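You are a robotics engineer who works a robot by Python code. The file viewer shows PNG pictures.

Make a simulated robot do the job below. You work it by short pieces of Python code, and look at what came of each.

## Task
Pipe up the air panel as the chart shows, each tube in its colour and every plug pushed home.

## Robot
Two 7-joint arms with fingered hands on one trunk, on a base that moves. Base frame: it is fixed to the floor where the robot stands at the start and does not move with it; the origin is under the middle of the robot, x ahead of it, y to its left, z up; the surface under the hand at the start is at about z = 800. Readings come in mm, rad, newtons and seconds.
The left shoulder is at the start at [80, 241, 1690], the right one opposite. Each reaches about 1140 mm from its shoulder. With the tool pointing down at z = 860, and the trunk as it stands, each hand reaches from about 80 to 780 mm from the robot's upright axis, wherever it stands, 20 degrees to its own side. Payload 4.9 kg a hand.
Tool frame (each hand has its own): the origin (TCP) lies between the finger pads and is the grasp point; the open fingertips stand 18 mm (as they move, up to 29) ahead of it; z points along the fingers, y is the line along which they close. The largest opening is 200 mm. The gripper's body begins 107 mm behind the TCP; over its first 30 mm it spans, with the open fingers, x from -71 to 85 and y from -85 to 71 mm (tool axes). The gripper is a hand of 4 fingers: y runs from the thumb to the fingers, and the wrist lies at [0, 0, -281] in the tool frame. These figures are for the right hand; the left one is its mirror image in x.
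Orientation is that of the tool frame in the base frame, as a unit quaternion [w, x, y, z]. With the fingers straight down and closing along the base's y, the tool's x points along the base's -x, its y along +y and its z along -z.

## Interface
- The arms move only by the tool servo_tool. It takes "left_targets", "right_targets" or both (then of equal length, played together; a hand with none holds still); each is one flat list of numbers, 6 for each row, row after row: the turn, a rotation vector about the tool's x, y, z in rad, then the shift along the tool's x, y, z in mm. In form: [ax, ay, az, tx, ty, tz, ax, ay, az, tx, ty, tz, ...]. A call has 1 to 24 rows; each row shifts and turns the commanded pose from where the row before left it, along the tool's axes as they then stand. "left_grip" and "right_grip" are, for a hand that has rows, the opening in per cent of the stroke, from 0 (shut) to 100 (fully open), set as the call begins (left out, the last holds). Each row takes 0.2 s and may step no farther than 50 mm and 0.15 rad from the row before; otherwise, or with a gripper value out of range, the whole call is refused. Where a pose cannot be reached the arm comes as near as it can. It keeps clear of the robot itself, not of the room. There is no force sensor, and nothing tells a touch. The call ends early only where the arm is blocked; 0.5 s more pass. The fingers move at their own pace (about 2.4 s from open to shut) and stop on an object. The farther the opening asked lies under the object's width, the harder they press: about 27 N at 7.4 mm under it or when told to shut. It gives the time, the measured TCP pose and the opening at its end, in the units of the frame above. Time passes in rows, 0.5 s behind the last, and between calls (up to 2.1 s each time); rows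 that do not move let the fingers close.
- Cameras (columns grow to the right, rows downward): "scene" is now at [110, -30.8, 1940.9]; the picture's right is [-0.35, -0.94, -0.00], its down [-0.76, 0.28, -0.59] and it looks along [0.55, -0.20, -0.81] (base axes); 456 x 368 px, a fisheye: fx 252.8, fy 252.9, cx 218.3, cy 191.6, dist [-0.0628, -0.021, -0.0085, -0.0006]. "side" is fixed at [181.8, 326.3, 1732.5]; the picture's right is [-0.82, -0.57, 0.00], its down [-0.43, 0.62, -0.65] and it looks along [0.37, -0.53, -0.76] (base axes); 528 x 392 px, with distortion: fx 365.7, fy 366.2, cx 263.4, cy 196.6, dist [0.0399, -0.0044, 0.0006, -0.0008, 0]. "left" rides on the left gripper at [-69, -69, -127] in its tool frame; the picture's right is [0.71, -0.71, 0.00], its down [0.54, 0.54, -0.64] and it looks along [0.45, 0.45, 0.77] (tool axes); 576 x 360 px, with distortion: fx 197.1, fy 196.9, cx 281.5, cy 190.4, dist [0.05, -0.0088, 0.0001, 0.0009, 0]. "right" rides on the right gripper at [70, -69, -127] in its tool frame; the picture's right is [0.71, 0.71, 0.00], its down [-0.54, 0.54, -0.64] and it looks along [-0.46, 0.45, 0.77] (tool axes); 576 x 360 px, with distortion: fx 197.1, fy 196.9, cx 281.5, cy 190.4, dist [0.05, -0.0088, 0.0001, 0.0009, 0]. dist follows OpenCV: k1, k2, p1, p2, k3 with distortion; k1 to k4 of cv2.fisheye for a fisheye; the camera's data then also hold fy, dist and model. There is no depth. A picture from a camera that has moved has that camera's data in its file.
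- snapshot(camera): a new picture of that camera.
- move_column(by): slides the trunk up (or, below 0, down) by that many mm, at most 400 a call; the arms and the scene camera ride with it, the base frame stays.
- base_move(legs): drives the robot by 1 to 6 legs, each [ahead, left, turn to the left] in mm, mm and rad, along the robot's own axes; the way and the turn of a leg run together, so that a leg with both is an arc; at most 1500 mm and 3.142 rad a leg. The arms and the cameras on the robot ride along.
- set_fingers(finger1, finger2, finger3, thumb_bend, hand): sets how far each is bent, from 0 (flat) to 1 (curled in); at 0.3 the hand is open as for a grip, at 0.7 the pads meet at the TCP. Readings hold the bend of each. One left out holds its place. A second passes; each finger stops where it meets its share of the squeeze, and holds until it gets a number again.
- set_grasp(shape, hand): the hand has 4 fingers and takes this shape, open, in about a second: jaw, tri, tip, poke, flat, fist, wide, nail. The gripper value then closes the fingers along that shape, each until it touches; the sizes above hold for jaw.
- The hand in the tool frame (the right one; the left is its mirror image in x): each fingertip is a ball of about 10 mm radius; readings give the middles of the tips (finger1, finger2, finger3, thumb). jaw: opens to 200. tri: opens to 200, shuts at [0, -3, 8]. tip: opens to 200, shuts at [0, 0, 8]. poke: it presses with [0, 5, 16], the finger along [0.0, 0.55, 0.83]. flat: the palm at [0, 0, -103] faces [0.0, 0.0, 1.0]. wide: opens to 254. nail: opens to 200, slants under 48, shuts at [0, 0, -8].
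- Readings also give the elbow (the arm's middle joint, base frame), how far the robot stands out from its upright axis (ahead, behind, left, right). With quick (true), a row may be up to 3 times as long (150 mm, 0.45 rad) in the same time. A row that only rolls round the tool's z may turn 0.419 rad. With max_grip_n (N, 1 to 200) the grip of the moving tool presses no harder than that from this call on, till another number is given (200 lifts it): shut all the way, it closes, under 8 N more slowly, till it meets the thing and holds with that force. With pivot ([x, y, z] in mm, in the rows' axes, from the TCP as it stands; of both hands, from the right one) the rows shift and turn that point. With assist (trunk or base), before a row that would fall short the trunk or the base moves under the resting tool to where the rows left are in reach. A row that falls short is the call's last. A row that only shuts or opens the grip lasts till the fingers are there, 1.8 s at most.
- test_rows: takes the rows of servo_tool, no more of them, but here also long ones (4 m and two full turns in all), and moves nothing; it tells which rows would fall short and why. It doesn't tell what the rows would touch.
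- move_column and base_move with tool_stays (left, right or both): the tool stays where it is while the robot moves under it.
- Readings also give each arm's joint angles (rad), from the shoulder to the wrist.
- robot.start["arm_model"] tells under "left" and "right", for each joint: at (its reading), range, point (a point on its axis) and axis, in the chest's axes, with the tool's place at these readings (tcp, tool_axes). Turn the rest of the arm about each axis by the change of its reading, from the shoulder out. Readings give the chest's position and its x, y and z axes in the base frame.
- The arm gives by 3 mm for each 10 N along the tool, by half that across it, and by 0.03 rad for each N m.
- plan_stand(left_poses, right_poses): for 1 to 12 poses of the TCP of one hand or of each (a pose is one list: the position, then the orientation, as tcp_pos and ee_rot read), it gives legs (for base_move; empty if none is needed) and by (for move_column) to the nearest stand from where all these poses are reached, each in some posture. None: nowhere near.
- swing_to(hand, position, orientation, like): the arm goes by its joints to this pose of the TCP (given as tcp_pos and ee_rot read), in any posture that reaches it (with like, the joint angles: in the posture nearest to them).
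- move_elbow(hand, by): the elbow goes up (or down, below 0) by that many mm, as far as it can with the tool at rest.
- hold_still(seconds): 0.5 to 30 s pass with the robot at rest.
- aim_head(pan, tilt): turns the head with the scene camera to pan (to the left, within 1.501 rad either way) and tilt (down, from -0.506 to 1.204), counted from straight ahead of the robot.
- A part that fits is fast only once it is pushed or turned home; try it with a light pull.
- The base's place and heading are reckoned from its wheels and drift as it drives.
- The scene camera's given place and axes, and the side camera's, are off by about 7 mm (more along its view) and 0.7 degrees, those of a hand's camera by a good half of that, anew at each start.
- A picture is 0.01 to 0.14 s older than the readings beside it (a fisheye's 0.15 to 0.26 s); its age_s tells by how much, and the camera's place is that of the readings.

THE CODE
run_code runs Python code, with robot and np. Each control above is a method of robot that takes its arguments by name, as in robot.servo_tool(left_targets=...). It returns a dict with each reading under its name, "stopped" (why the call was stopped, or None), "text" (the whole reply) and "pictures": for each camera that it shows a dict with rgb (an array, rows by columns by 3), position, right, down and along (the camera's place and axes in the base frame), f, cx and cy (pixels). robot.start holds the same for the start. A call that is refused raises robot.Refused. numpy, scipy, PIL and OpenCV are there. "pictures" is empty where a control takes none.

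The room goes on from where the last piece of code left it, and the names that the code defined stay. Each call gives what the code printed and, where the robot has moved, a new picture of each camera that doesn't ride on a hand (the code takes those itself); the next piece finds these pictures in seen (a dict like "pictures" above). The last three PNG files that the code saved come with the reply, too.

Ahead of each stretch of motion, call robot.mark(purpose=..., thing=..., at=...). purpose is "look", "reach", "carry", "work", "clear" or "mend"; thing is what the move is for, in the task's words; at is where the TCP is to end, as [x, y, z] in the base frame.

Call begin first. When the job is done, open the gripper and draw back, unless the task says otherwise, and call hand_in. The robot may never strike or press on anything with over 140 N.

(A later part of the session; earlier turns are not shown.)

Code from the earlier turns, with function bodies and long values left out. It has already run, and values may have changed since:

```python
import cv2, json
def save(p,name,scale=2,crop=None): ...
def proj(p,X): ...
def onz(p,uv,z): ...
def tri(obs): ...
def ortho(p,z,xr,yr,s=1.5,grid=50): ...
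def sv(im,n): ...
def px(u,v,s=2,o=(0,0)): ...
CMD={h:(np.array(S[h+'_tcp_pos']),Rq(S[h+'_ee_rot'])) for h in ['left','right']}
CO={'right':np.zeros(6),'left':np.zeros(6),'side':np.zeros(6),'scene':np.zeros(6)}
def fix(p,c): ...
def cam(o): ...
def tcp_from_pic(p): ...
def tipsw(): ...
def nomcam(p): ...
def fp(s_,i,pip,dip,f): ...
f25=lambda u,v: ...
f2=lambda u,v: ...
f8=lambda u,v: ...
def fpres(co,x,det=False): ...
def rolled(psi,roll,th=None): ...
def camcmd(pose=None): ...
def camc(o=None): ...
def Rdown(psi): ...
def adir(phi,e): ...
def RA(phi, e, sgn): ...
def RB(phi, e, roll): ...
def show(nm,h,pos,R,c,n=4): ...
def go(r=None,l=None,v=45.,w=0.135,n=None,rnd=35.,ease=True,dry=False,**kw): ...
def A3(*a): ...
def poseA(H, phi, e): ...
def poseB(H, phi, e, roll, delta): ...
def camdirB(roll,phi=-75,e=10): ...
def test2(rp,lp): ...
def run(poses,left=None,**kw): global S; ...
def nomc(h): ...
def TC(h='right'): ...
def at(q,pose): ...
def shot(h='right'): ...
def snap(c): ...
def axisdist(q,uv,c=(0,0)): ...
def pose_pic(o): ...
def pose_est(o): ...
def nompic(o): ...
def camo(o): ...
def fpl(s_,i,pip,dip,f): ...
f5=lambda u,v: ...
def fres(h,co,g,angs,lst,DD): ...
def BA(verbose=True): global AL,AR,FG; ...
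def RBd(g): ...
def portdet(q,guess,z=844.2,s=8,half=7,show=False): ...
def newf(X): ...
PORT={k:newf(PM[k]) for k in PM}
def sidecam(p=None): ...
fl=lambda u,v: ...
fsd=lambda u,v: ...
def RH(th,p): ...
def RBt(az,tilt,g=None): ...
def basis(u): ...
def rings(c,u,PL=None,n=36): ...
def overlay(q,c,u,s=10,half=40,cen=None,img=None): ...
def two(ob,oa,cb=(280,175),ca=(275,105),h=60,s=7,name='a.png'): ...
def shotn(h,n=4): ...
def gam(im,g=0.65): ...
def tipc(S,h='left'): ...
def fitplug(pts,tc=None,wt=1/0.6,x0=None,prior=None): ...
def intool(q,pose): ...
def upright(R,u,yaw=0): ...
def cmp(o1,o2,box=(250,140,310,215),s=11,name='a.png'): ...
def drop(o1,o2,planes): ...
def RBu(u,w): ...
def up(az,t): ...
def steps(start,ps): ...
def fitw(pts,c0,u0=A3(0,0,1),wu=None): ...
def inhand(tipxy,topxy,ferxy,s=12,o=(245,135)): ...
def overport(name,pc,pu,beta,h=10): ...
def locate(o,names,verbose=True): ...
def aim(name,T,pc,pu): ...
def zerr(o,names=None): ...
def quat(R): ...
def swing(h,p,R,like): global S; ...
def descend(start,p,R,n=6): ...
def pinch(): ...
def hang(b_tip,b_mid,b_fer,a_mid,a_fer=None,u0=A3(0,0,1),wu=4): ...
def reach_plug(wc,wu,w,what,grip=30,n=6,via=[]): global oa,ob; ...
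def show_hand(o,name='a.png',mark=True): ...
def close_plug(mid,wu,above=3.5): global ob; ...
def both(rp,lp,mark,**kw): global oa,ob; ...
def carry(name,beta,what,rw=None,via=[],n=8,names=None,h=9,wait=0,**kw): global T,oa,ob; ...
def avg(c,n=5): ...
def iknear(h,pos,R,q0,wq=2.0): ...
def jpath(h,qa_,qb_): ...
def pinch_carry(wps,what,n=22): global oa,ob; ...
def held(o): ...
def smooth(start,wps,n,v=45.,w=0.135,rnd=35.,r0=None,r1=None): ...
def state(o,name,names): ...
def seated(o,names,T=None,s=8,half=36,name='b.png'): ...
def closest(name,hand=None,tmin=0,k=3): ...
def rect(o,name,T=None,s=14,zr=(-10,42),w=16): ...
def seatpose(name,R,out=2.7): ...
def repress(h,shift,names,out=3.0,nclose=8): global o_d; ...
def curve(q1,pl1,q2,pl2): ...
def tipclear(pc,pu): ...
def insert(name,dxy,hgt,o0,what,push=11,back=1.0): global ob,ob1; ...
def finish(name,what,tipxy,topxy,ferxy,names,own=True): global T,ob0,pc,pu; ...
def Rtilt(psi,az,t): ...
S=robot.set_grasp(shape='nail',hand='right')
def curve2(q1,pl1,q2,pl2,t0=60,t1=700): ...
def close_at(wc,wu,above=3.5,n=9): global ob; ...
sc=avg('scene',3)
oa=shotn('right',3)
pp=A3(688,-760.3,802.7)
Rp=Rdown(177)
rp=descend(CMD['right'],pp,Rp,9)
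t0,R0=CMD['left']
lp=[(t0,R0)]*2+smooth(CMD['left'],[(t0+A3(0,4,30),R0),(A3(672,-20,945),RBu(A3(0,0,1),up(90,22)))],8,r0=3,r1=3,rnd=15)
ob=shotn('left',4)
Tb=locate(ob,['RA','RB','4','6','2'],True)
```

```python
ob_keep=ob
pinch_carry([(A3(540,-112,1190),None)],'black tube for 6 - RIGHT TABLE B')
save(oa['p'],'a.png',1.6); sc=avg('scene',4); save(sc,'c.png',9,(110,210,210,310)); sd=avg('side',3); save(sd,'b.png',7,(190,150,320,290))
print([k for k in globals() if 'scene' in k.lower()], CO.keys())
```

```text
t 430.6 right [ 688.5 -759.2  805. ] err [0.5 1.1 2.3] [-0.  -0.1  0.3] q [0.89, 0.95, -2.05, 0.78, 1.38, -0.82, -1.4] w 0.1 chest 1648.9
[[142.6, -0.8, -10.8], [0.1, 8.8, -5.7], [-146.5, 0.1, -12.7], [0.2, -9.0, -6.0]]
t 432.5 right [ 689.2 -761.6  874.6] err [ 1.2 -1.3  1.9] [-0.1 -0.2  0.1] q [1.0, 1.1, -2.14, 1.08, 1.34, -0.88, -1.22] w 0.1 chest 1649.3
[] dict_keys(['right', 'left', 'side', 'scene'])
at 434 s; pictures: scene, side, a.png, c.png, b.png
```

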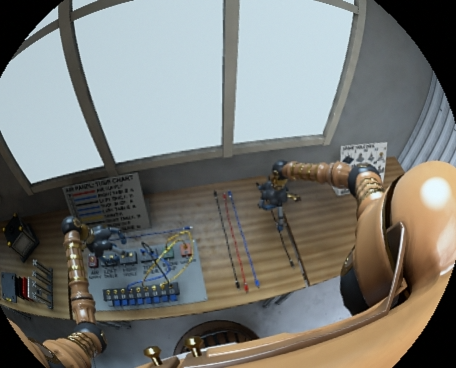

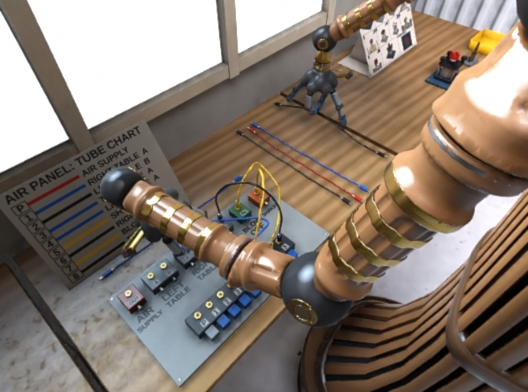

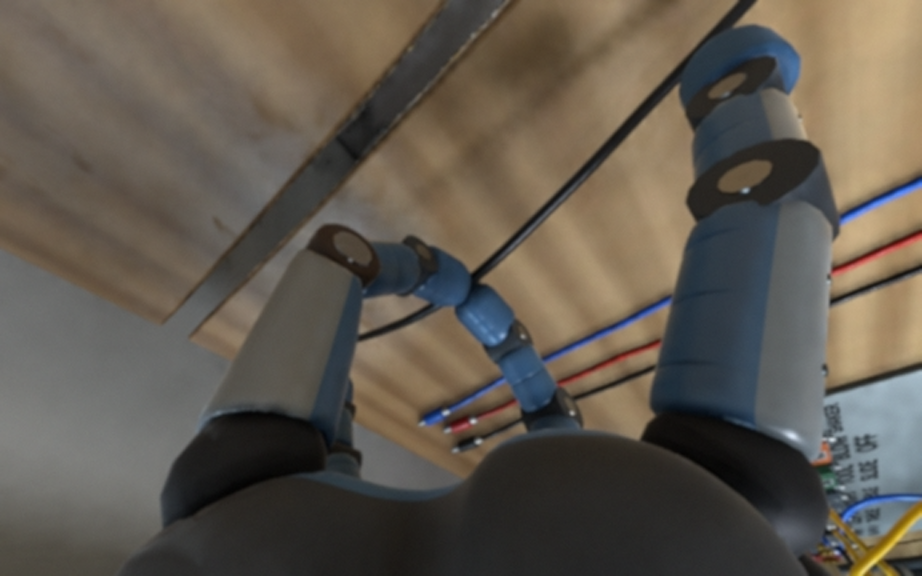

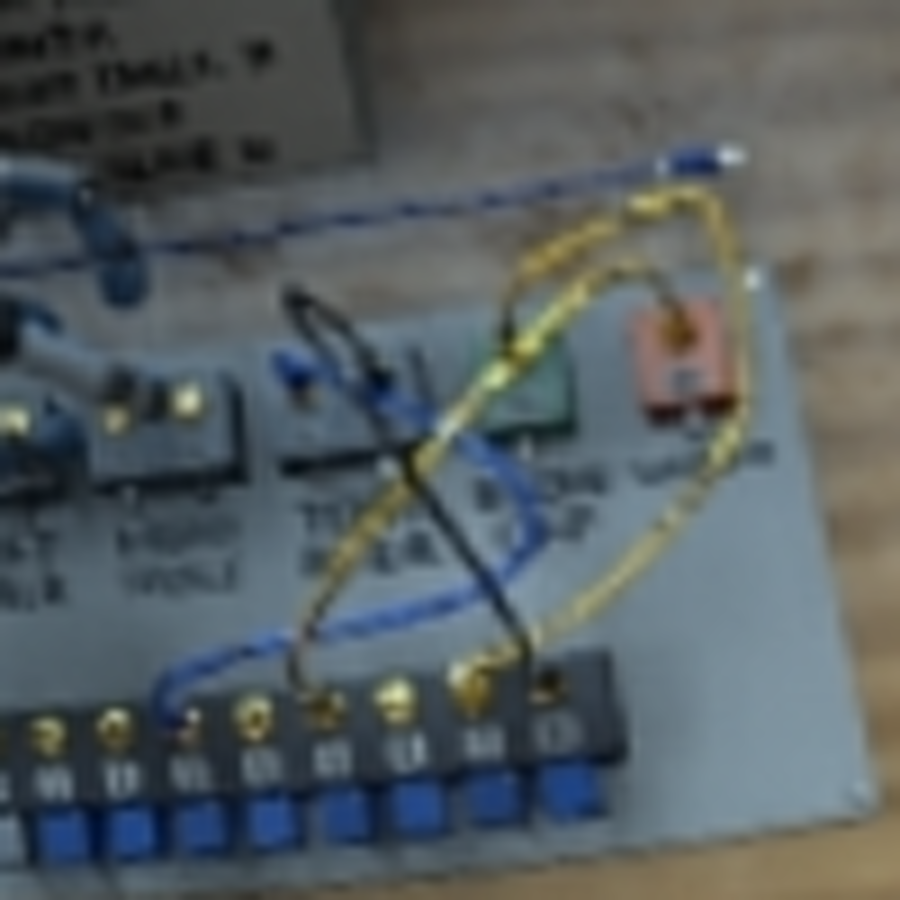

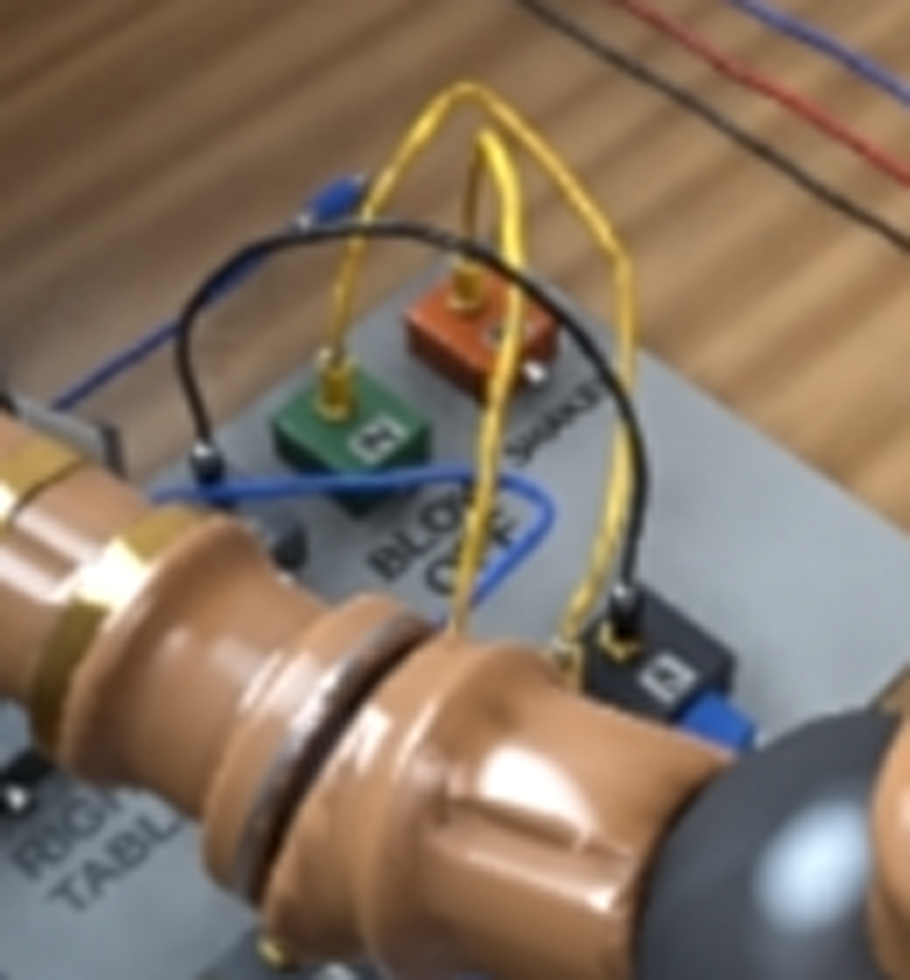

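```python
w1=[(A3(680,-745,1000),RH(178,-8)),(A3(650,-660,1125),RH(183,-22)),(A3(555,-375,1235),RH(190,-30))]
rp1=smooth(CMD['right'],w1,19,r0=4,r1=6)
lp=smooth(CMD['left'],[(A3(610,25,1000),RBu(A3(0,0,1),up(100,26))),(A3(470,25,1000),RBu(A3(0,0,1),up(122,29))),(A3(385,-50,985),RBu(A3(0,0,1),up(140,29)))],19,r0=5,r1=6)
ok=both(rp1,lp,('carry','black tube for 6 - RIGHT TABLE B',A3(508,-43,1175)))
sd=avg('side',1); save(sd,'c.png',2.5)
```

```text
R (np.float64(43.0), np.float64(0.072))
L (np.float64(25.3), np.float64(0.071))
t 438.4 right [ 553.4 -375.5 1234. ] err [-1.6 -0.5 -1. ] [-0.2  0.1  0. ] q [0.94, 1.18, -1.99, 2.52, 0.49, -1.6, -0.14] w 0.1 chest 1649.3
t 438.4 left [386.1 -50.5 985.1] err [ 1.1 -0.5  0.1] [ 0.2 -0.2 -0.2] q [1.34, -0.81, -0.34, 2.25, 0.26, -1.58, -2.59] w 57.0 chest 1649.3
at 442 s; pictures: scene, side, a.png, b.png, c.png
```

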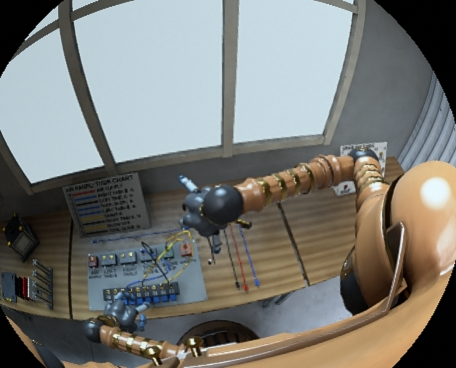

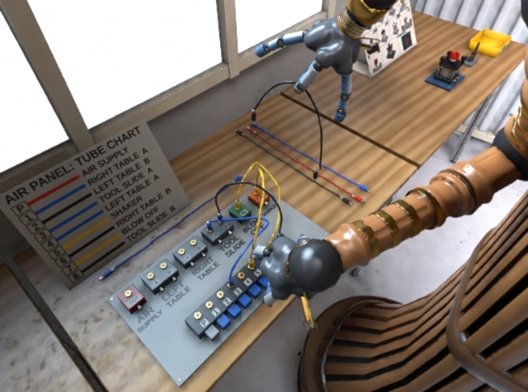

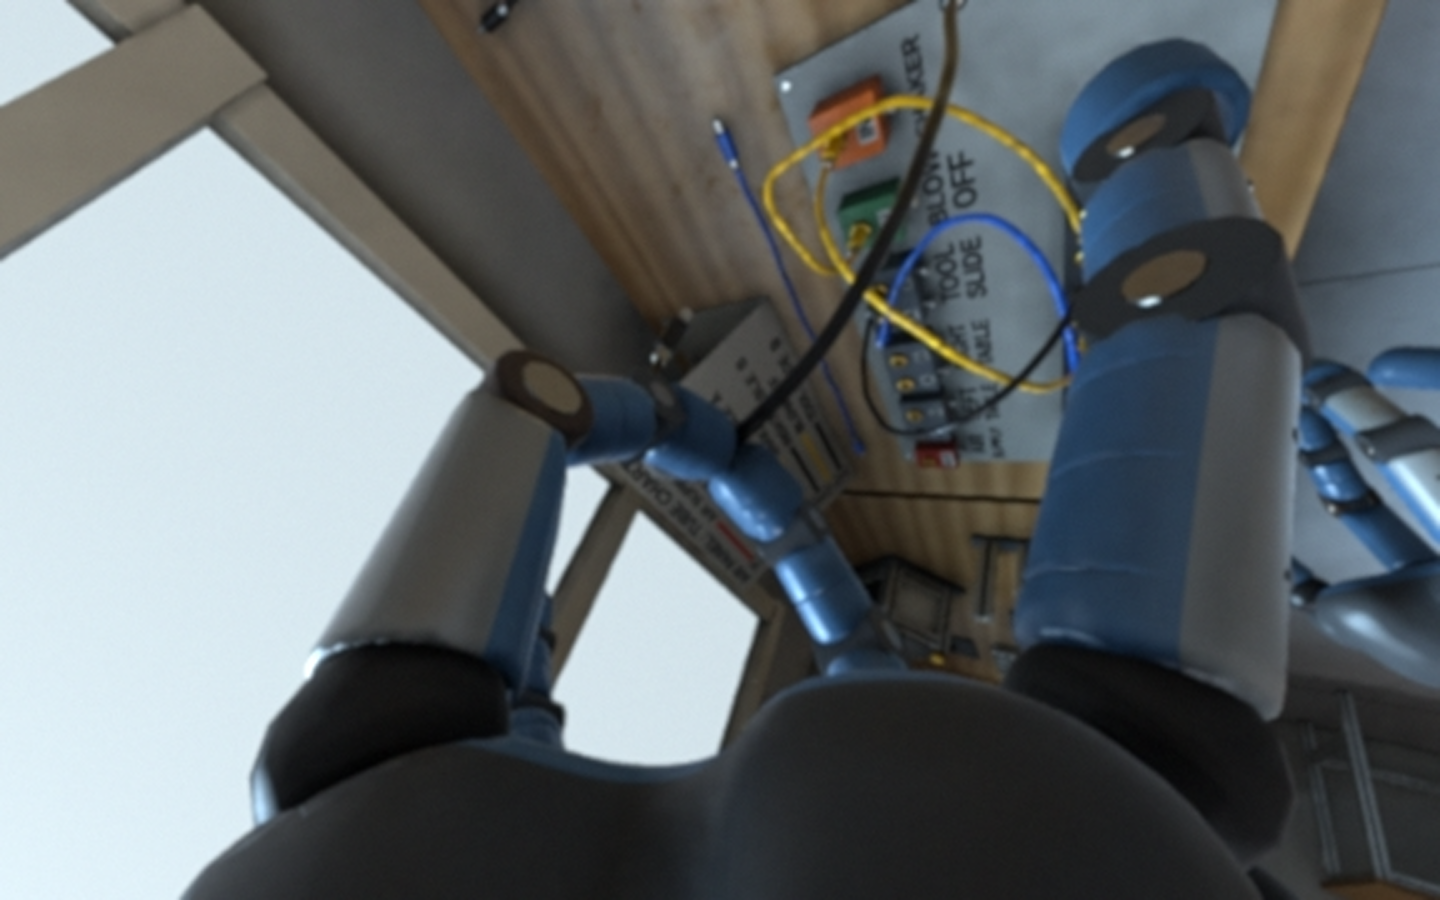

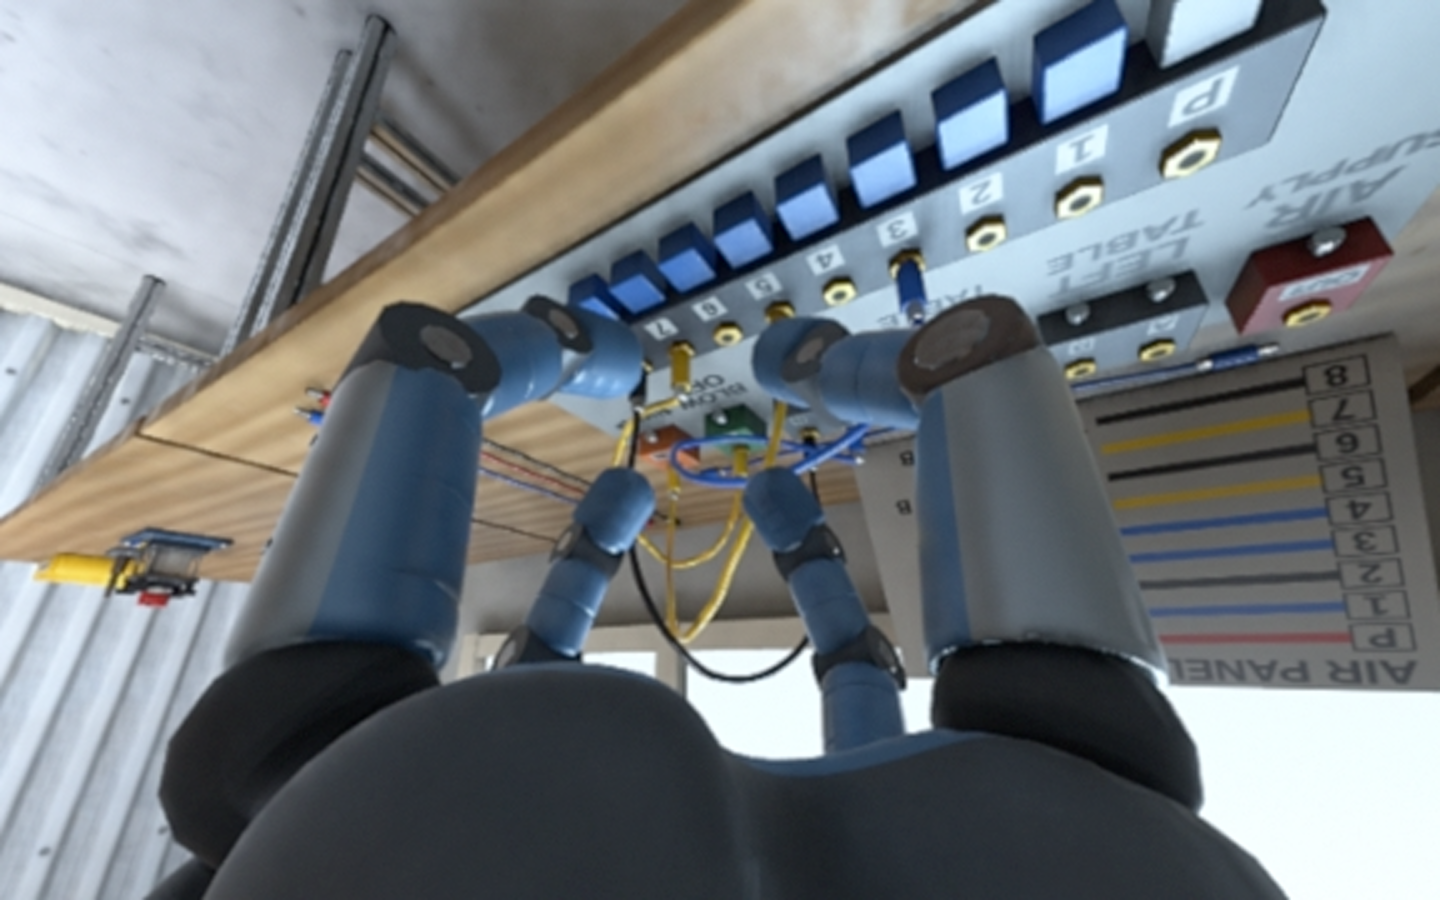

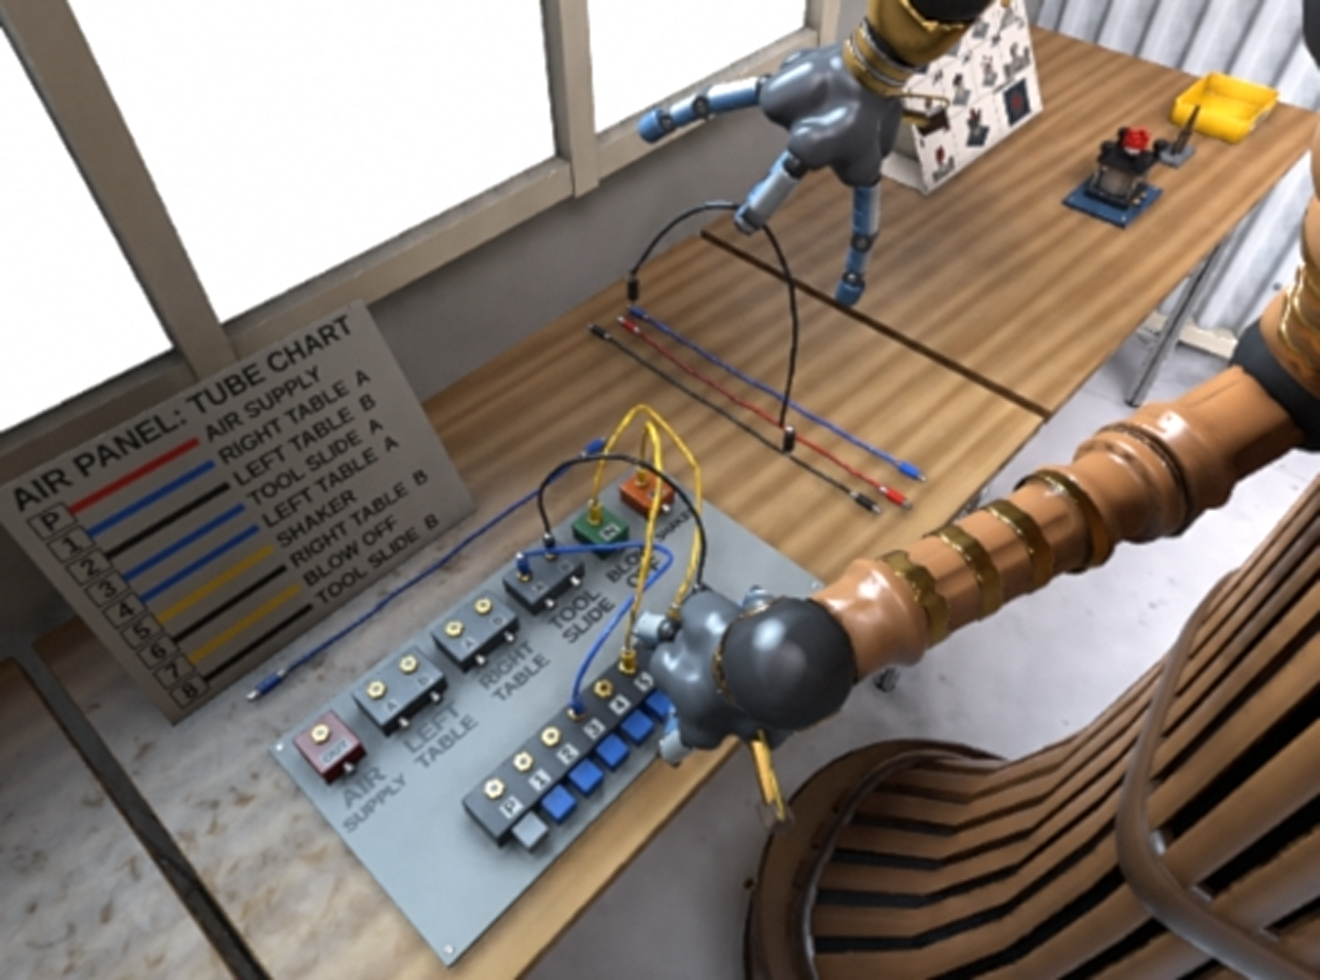

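```python
qa=camo(oa); qb=camo(ob); qs=sidecam(sd)
Xn,e=tri([(qs,f25(789,428)),(qa,f25(953,3))]); print('near fer',Xn.round(),e,(Xn-CMD['right'][0]).round())
Xf,e=tri([(qs,f25(632,290)),(qa,f25(675,335))]); print('far',Xf.round(),e,(Xf-CMD['right'][0]).round())
print('blue'); curve2(qs,[(578,690),(587,660),(605,632),(625,606),(645,583),(665,562)],qb,[(915,320),(912,370),(890,405),(860,435),(820,460),(780,476),(735,484),(700,478),(678,465),(675,450)],700,1300)
print('loop1'); curve2(qb,[(780,410),(772,450),(740,520),(725,570),(705,615)],qa,[(1078,380),(1040,388),(1000,380),(950,358),(900,325),(860,295),(830,245)],100,600)
```

```text
near fer [ 501. -385.  971.] [array([-4.8, -2.5]), array([ 14.1, -13.7])] [ -54.  -10. -264.]
far [ 677. -345. 1105.] [array([0.4, 0.7]), array([-1.2,  0.8])] [ 122.   30. -130.]
blue
(578, 690) [507.  -7. 892.] 0.1
(587, 660) [507. -24. 926.] 0.2
(605, 632) [505. -53. 942.] 0.1
(625, 606) [504. -86. 949.] 0.2
(645, 583) [ 505. -123.  946.] 0.1
(665, 562) [ 514. -172.  920.] 0.1
loop1
(780, 410) [495. -81. 913.] 15.7
(772, 450) [ 689. -206.  835.] 2.6
(740, 520) [ 651. -224.  918.] 0.1
(725, 570) [ 505. -131.  999.] 0.1
(705, 615) [ 562. -194. 1016.] 0.0
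at 442 s; pictures: none, as the robot has not moved
```

```python
w2=[(A3(515,-255,1262),RH(192,-30)),(A3(508,-135,1250),RH(208,-26)),(A3(507,-47,1178),RH(230,-20))]
rp2=smooth(CMD['right'],w2,19,r0=5,r1=10)
ok=both(rp2,None,('carry','black tube for 6 - RIGHT TABLE B',w2[-1][0]))
sd=avg('side',1); save(sd,'c.png',2.5)
```

```text
R (np.float64(32.8), np.float64(0.094))
t 449.0 right [ 505.5  -47.7 1176.6] err [-1.5 -0.7 -1.4] [-0.1  0.   0.1] q [0.16, 1.09, -1.74, 2.0, 0.77, -1.45, -0.56] w 0.1 chest 1649.4
at 452 s; pictures: scene, side, a.png, b.png, c.png
```

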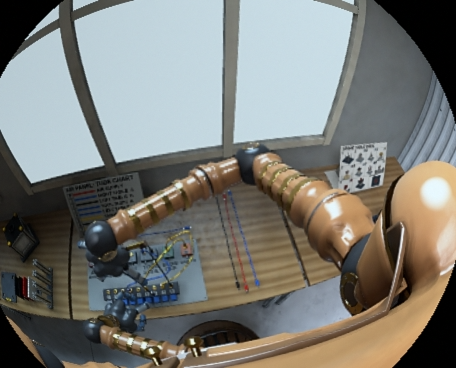

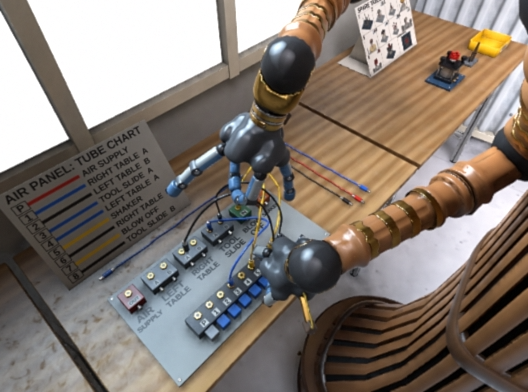

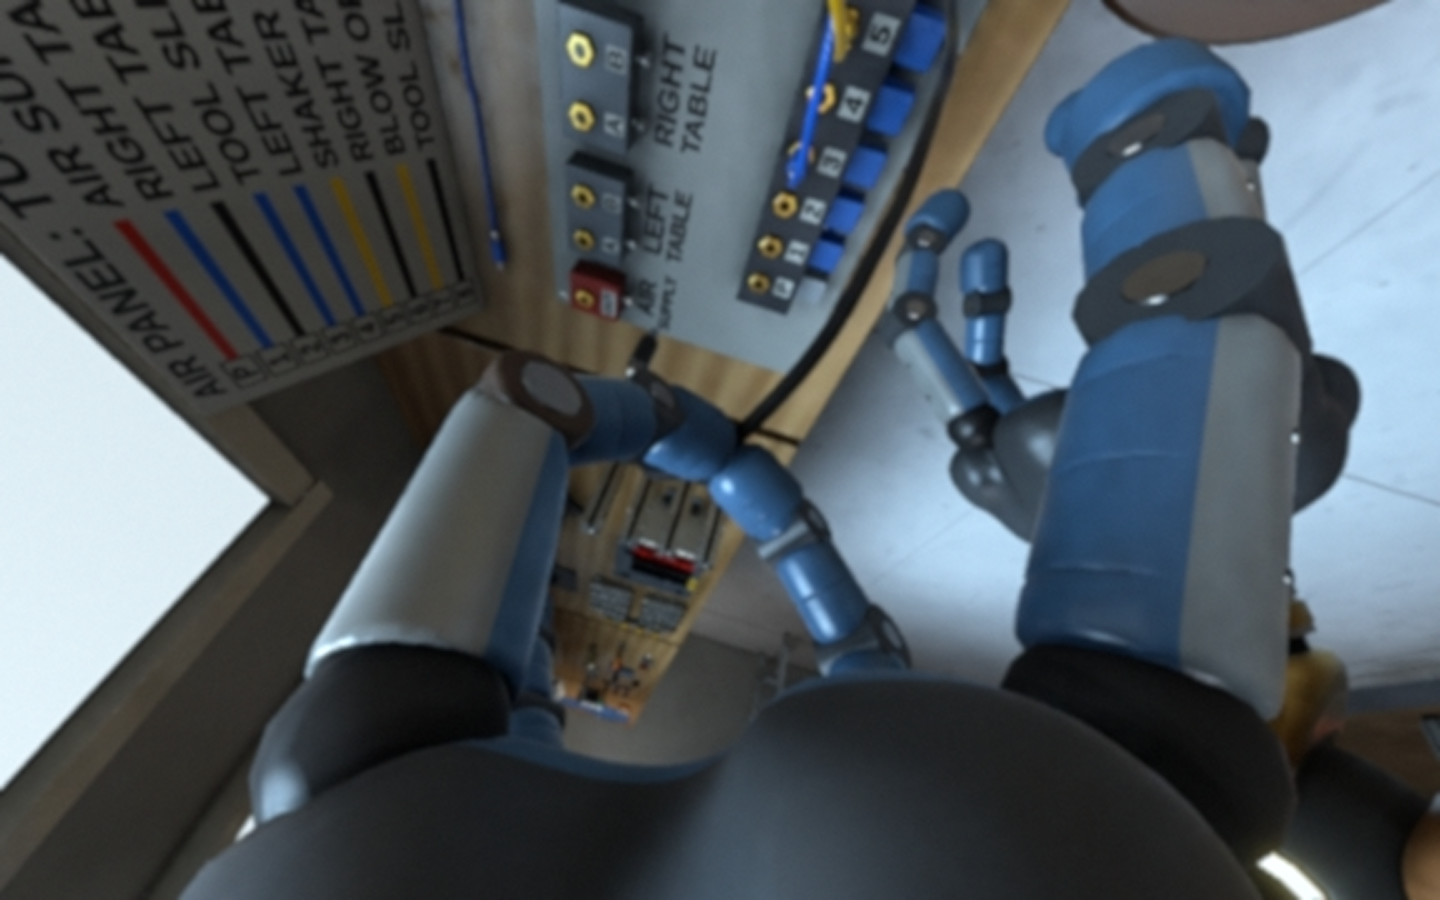

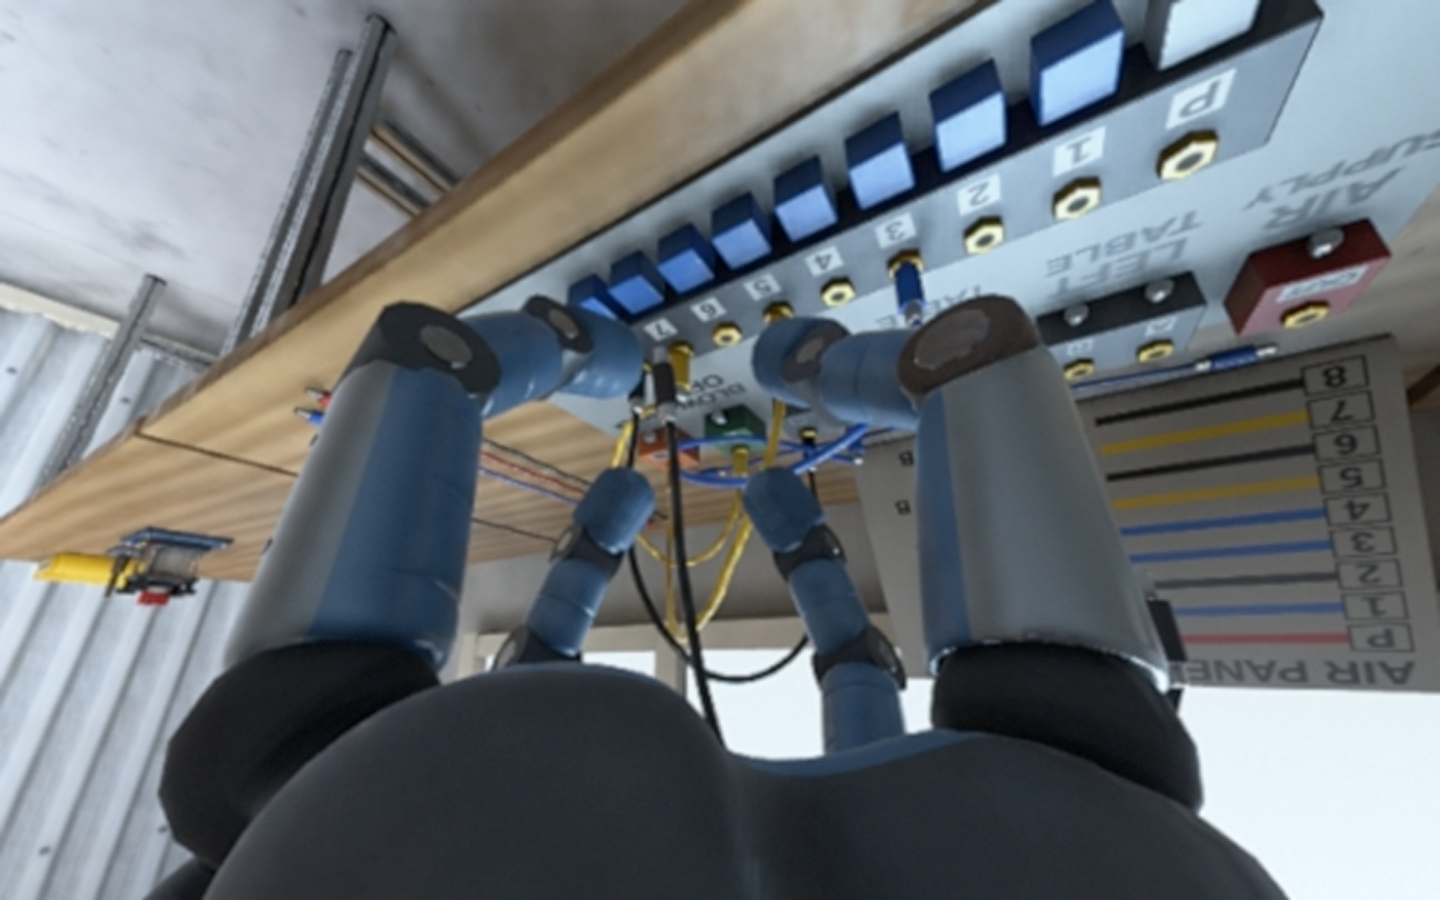

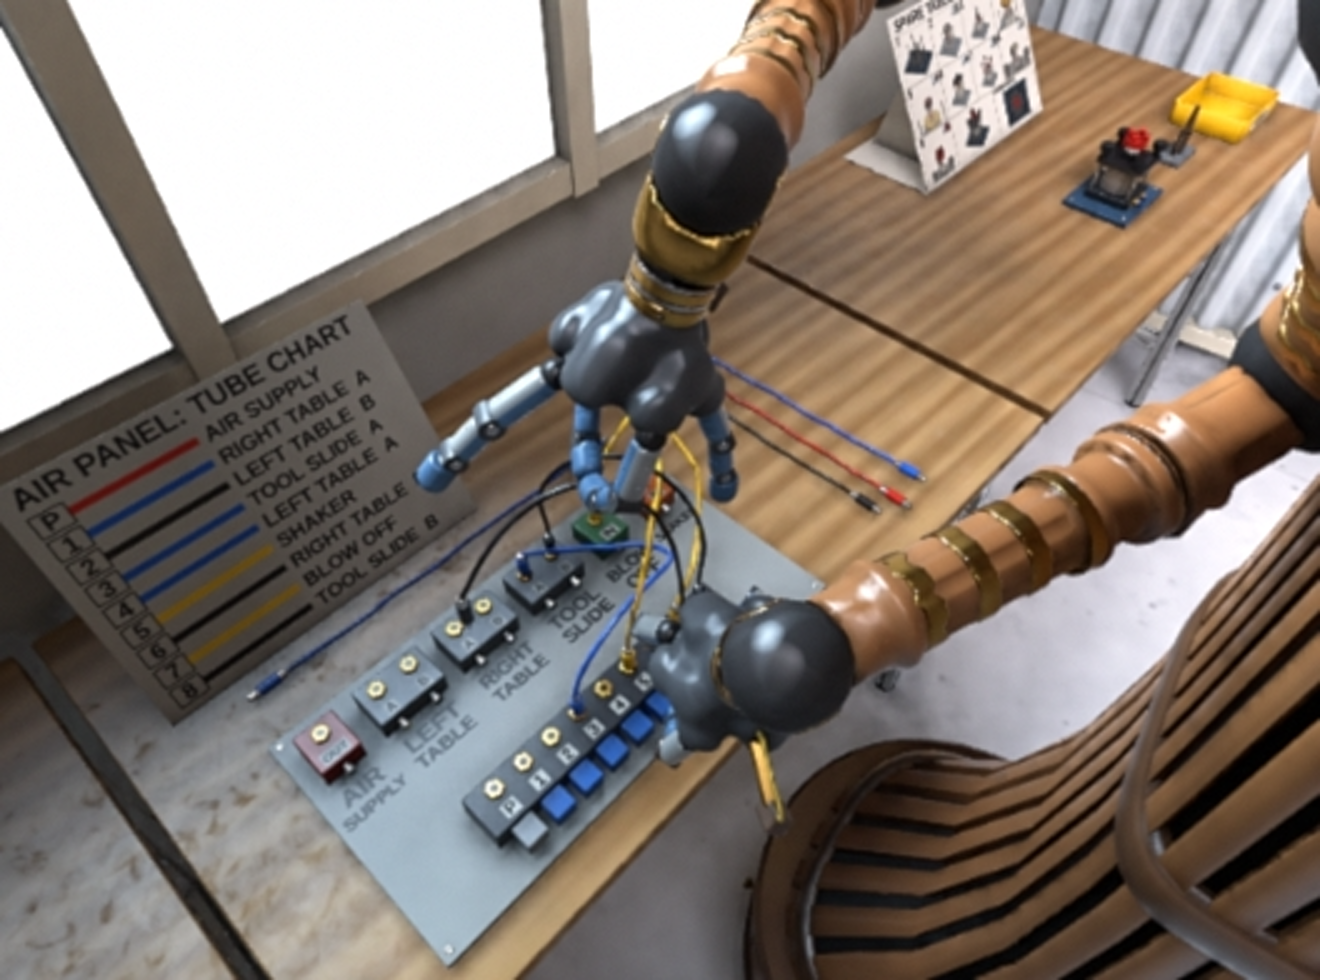

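```python
ob=shotn('left',3); qb=camo(ob); qa=camo(oa)
save(dict(rgb=gam(ob['p']['rgb'],.7)),'a.png',12,(235,125,300,200))
curve2(qb,[(671,430),(674,480),(680,550),(690,620),(703,690),(715,735)],qa,[(750,420),(800,370),(850,300),(890,230),(925,150),(945,80),(952,20),(948,-30)],120,450)
wc,wu=fitw([(qb,-22.9,f25(660,351),.5),(qb,0,f25(664,382),.5),(qb,22,f25(669,418),.5)],A3(452,-112,918),wu=60)
for z in (912,916,920,924): print(onz(qb,f25(664,382),z).round(1))
```

```text
(671, 430) [ 450. -125.  929.] 9.8
(674, 480) [ 457. -128.  956.] 6.1
(680, 550) [ 464. -128.  994.] 0.1
(690, 620) [ 460. -117. 1031.] 0.2
(703, 690) [ 461. -110. 1062.] 0.1
(715, 735) [ 463. -105. 1080.] 0.3
c [ 446.  -126.7  899.5] u [0.034 0.037 0.999] tilt 2.9 az 47.0 res [ 2.8 -0.7  0.3  1.2 -3.  -0.5  2.   2.2]
[ 430.6 -111.4  912. ]
[ 426.1 -106.8  916. ]
[ 421.6 -102.3  920. ]
[417.  -97.7 924. ]
at 455 s; pictures: a.png
```

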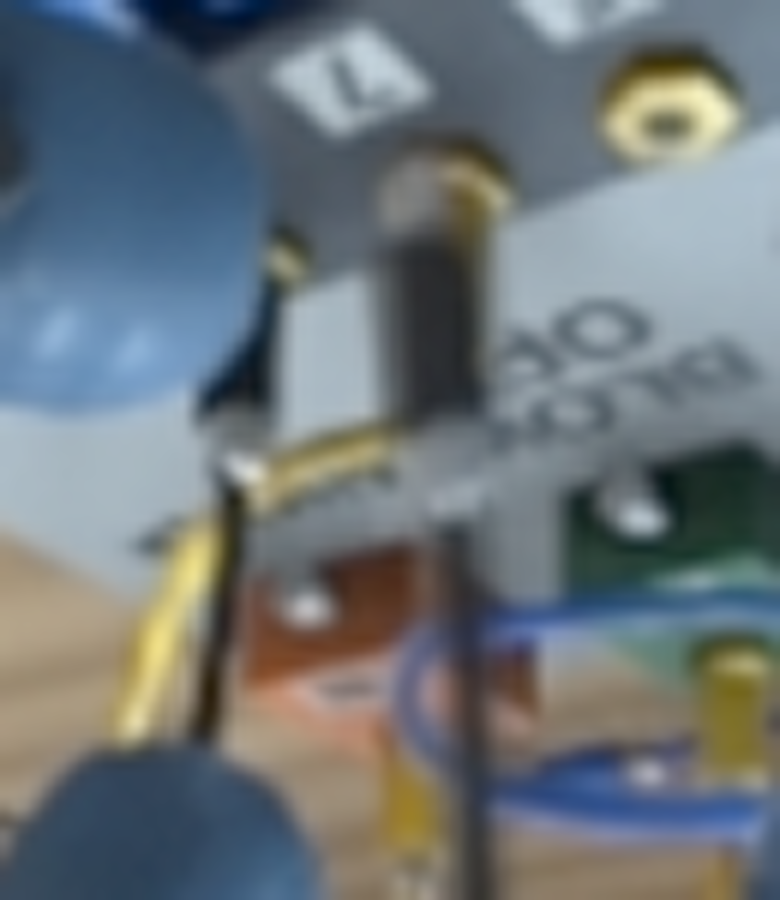

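```python
os_=[shot('left') for i in range(3)]
sv(np.hstack([cv2.resize(gam(o['p']['rgb'][125:200,245:290],.7),None,fx=12,fy=12,interpolation=cv2.INTER_CUBIC) for o in os_]),'a.png')
sc=avg('scene',3); save(sc,'c.png',12,(110,270,180,335)); sd=avg('side',3); save(sd,'b.png',12,(240,200,300,270))
```

```text
at 456 s; pictures: a.png, c.png, b.png
```

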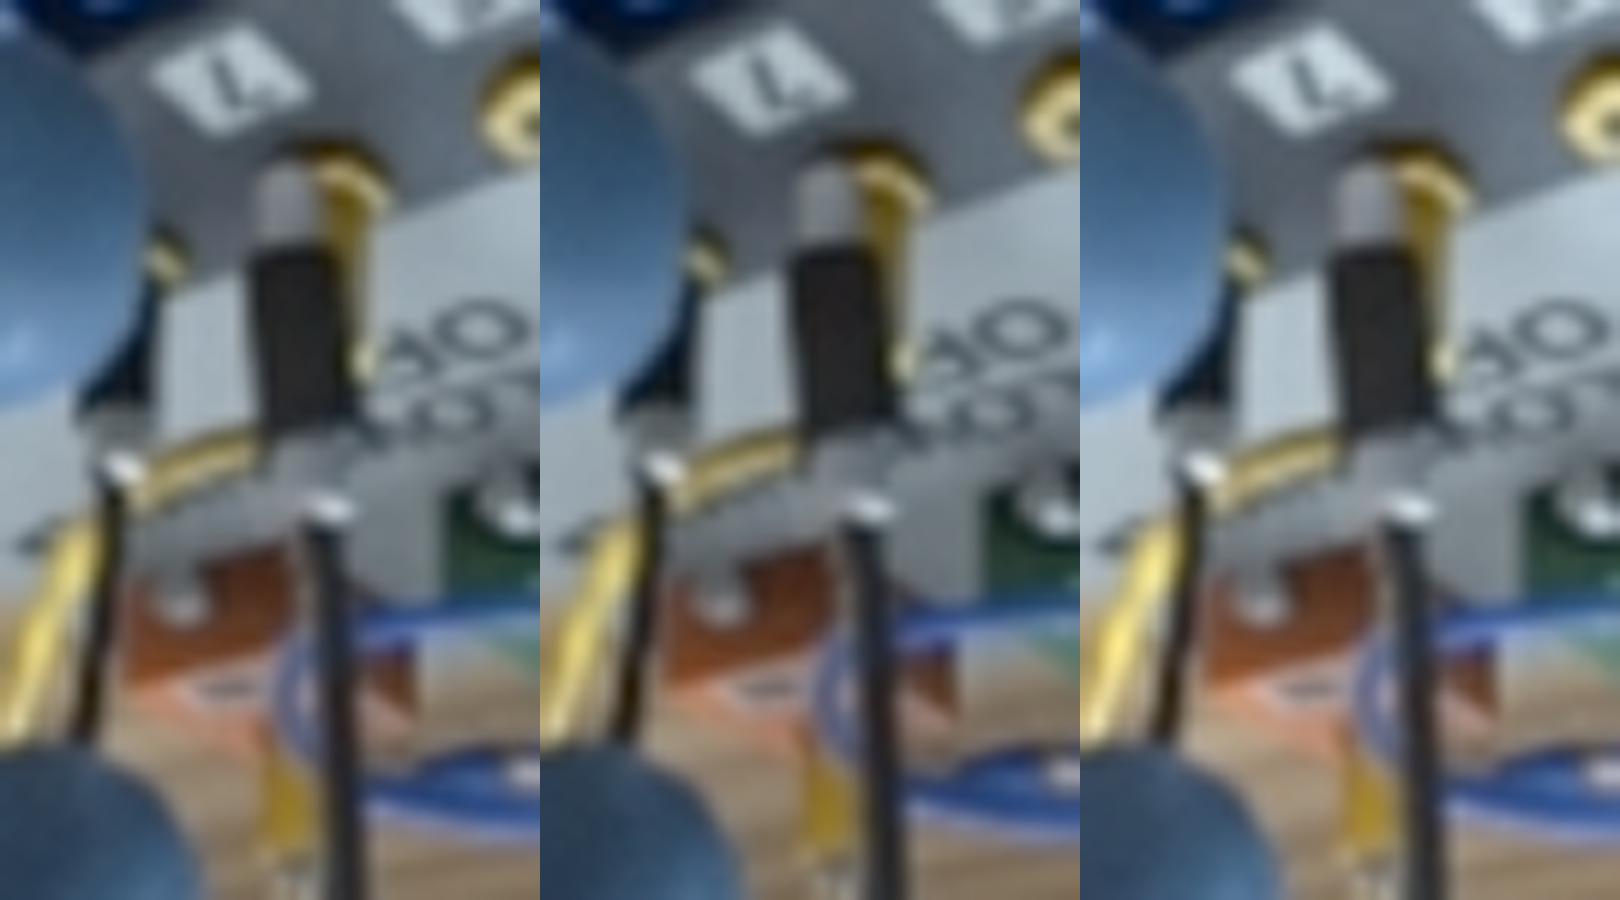

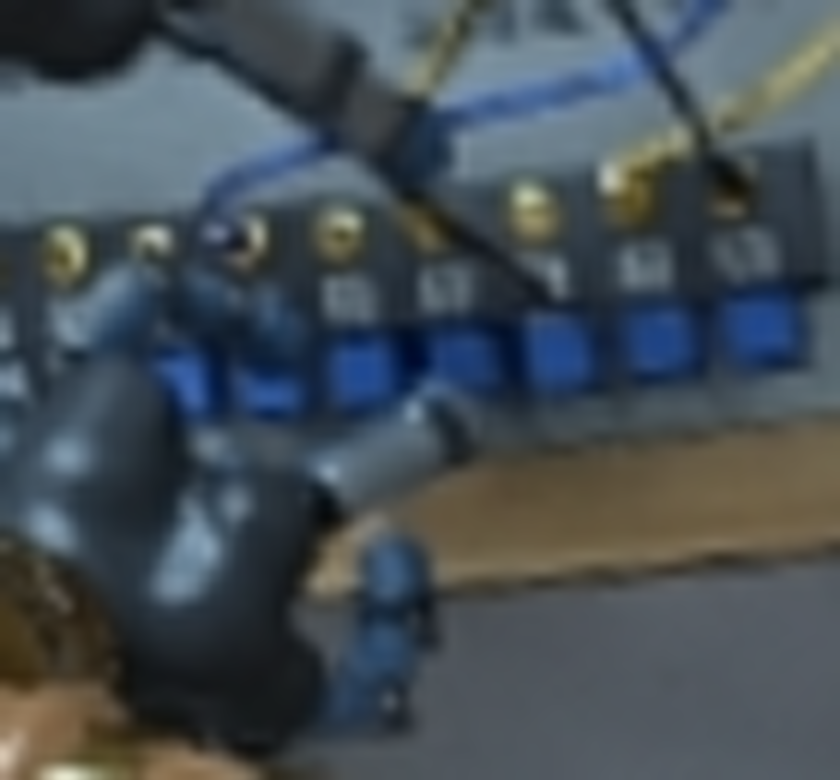

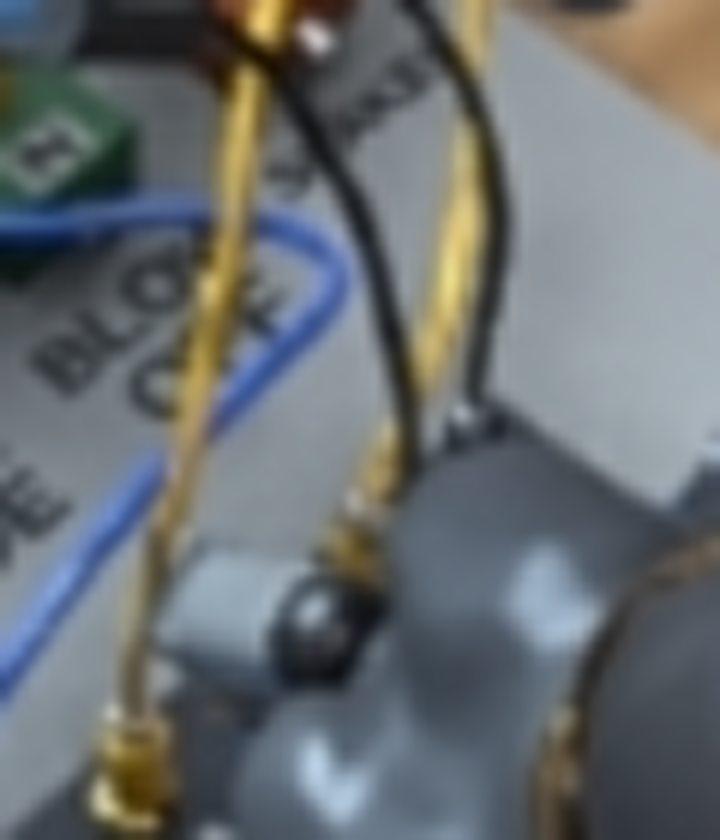

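```python
ob=os_[-1]; qb=camo(ob); qc=fix(sc,CO['scene'])
off=proj(qc,PORT['6'])-px(530,207,12,(110,270)); print(off, proj(qc,PORT['4'])-px(340,235,12,(110,270)))
oo=(245,125)
v1=[(qb,-22.9,px(287,183,12,oo),.4),(qb,13,px(313,445,12,oo),.6),(qb,22,px(322,510,12,oo),.4)]
wc,wu=fitw(v1,A3(445,-120,905),wu=10)
wc,wu=fitw(v1+[(qc,22,px(545,298,12,(110,270))+off,.7)],A3(445,-120,905),wu=10)
qs=sidecam(sd)
curve2(qb,[(674,480),(680,550),(690,620),(703,690)],qs,[(600+x/4.8,500+y/4.8) for x,y in [(412,480),(408,400),(390,310),(360,220),(320,140),(270,70),(230,35)]],120,450)
```

```text
[0.54598647 0.50645638] [ 0.12800409 -0.13962485]
c [ 447.  -118.8  902.6] u [0.073 0.08  0.994] tilt 6.2 az 47.0 res [ 0.1  0.   0.1 -0.4 -0.2  0.2  0.7  0.8]
c [ 447.9 -119.9  901.7] u [0.067 0.073 0.995] tilt 5.7 az 47.0 res [ 0.2  0.1 -0.3 -0.5 -1.  -0.1 -4.1 -3.4  0.7  0.7]
(674, 480) [ 574. -240.  895.] 0.0
(680, 550) [ 506. -167.  981.] 0.0
(690, 620) [ 471. -127. 1030.] 0.2
(703, 690) [ 458. -107. 1062.] 0.4
at 456 s; pictures: none, as the robot has not moved
```

```python
wc=A3(447,-119,902.5); wu=up(47,5)
ok=reach_plug(wc,wu,up(160,27),'black plug for port 6',grip=28,n=7)
save(dict(rgb=gam(ob['p']['rgb'],.8)),'b.png',2.5)
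```

```text
in-hand tilt 29.3
(np.float64(25.5), np.float64(0.104))
every row is in reach
left fingertips at the last pose, as now bent (base frame): [[420.0, -142.0, 897.0], [467.0, -150.0, 921.0], [478.0, -98.0, 917.0], [430.0, -90.0, 893.0]]
t 458.7 left [ 445.9 -117.8  914.7] err [ 2.1 -0.3  1.1] [-0.  -0.   0.2] q [1.42, -0.95, -0.48, 2.03, 0.1, -1.1, -2.16] w 57.0 chest 1650.3
at 459 s; pictures: scene, side, a.png, b.png
```

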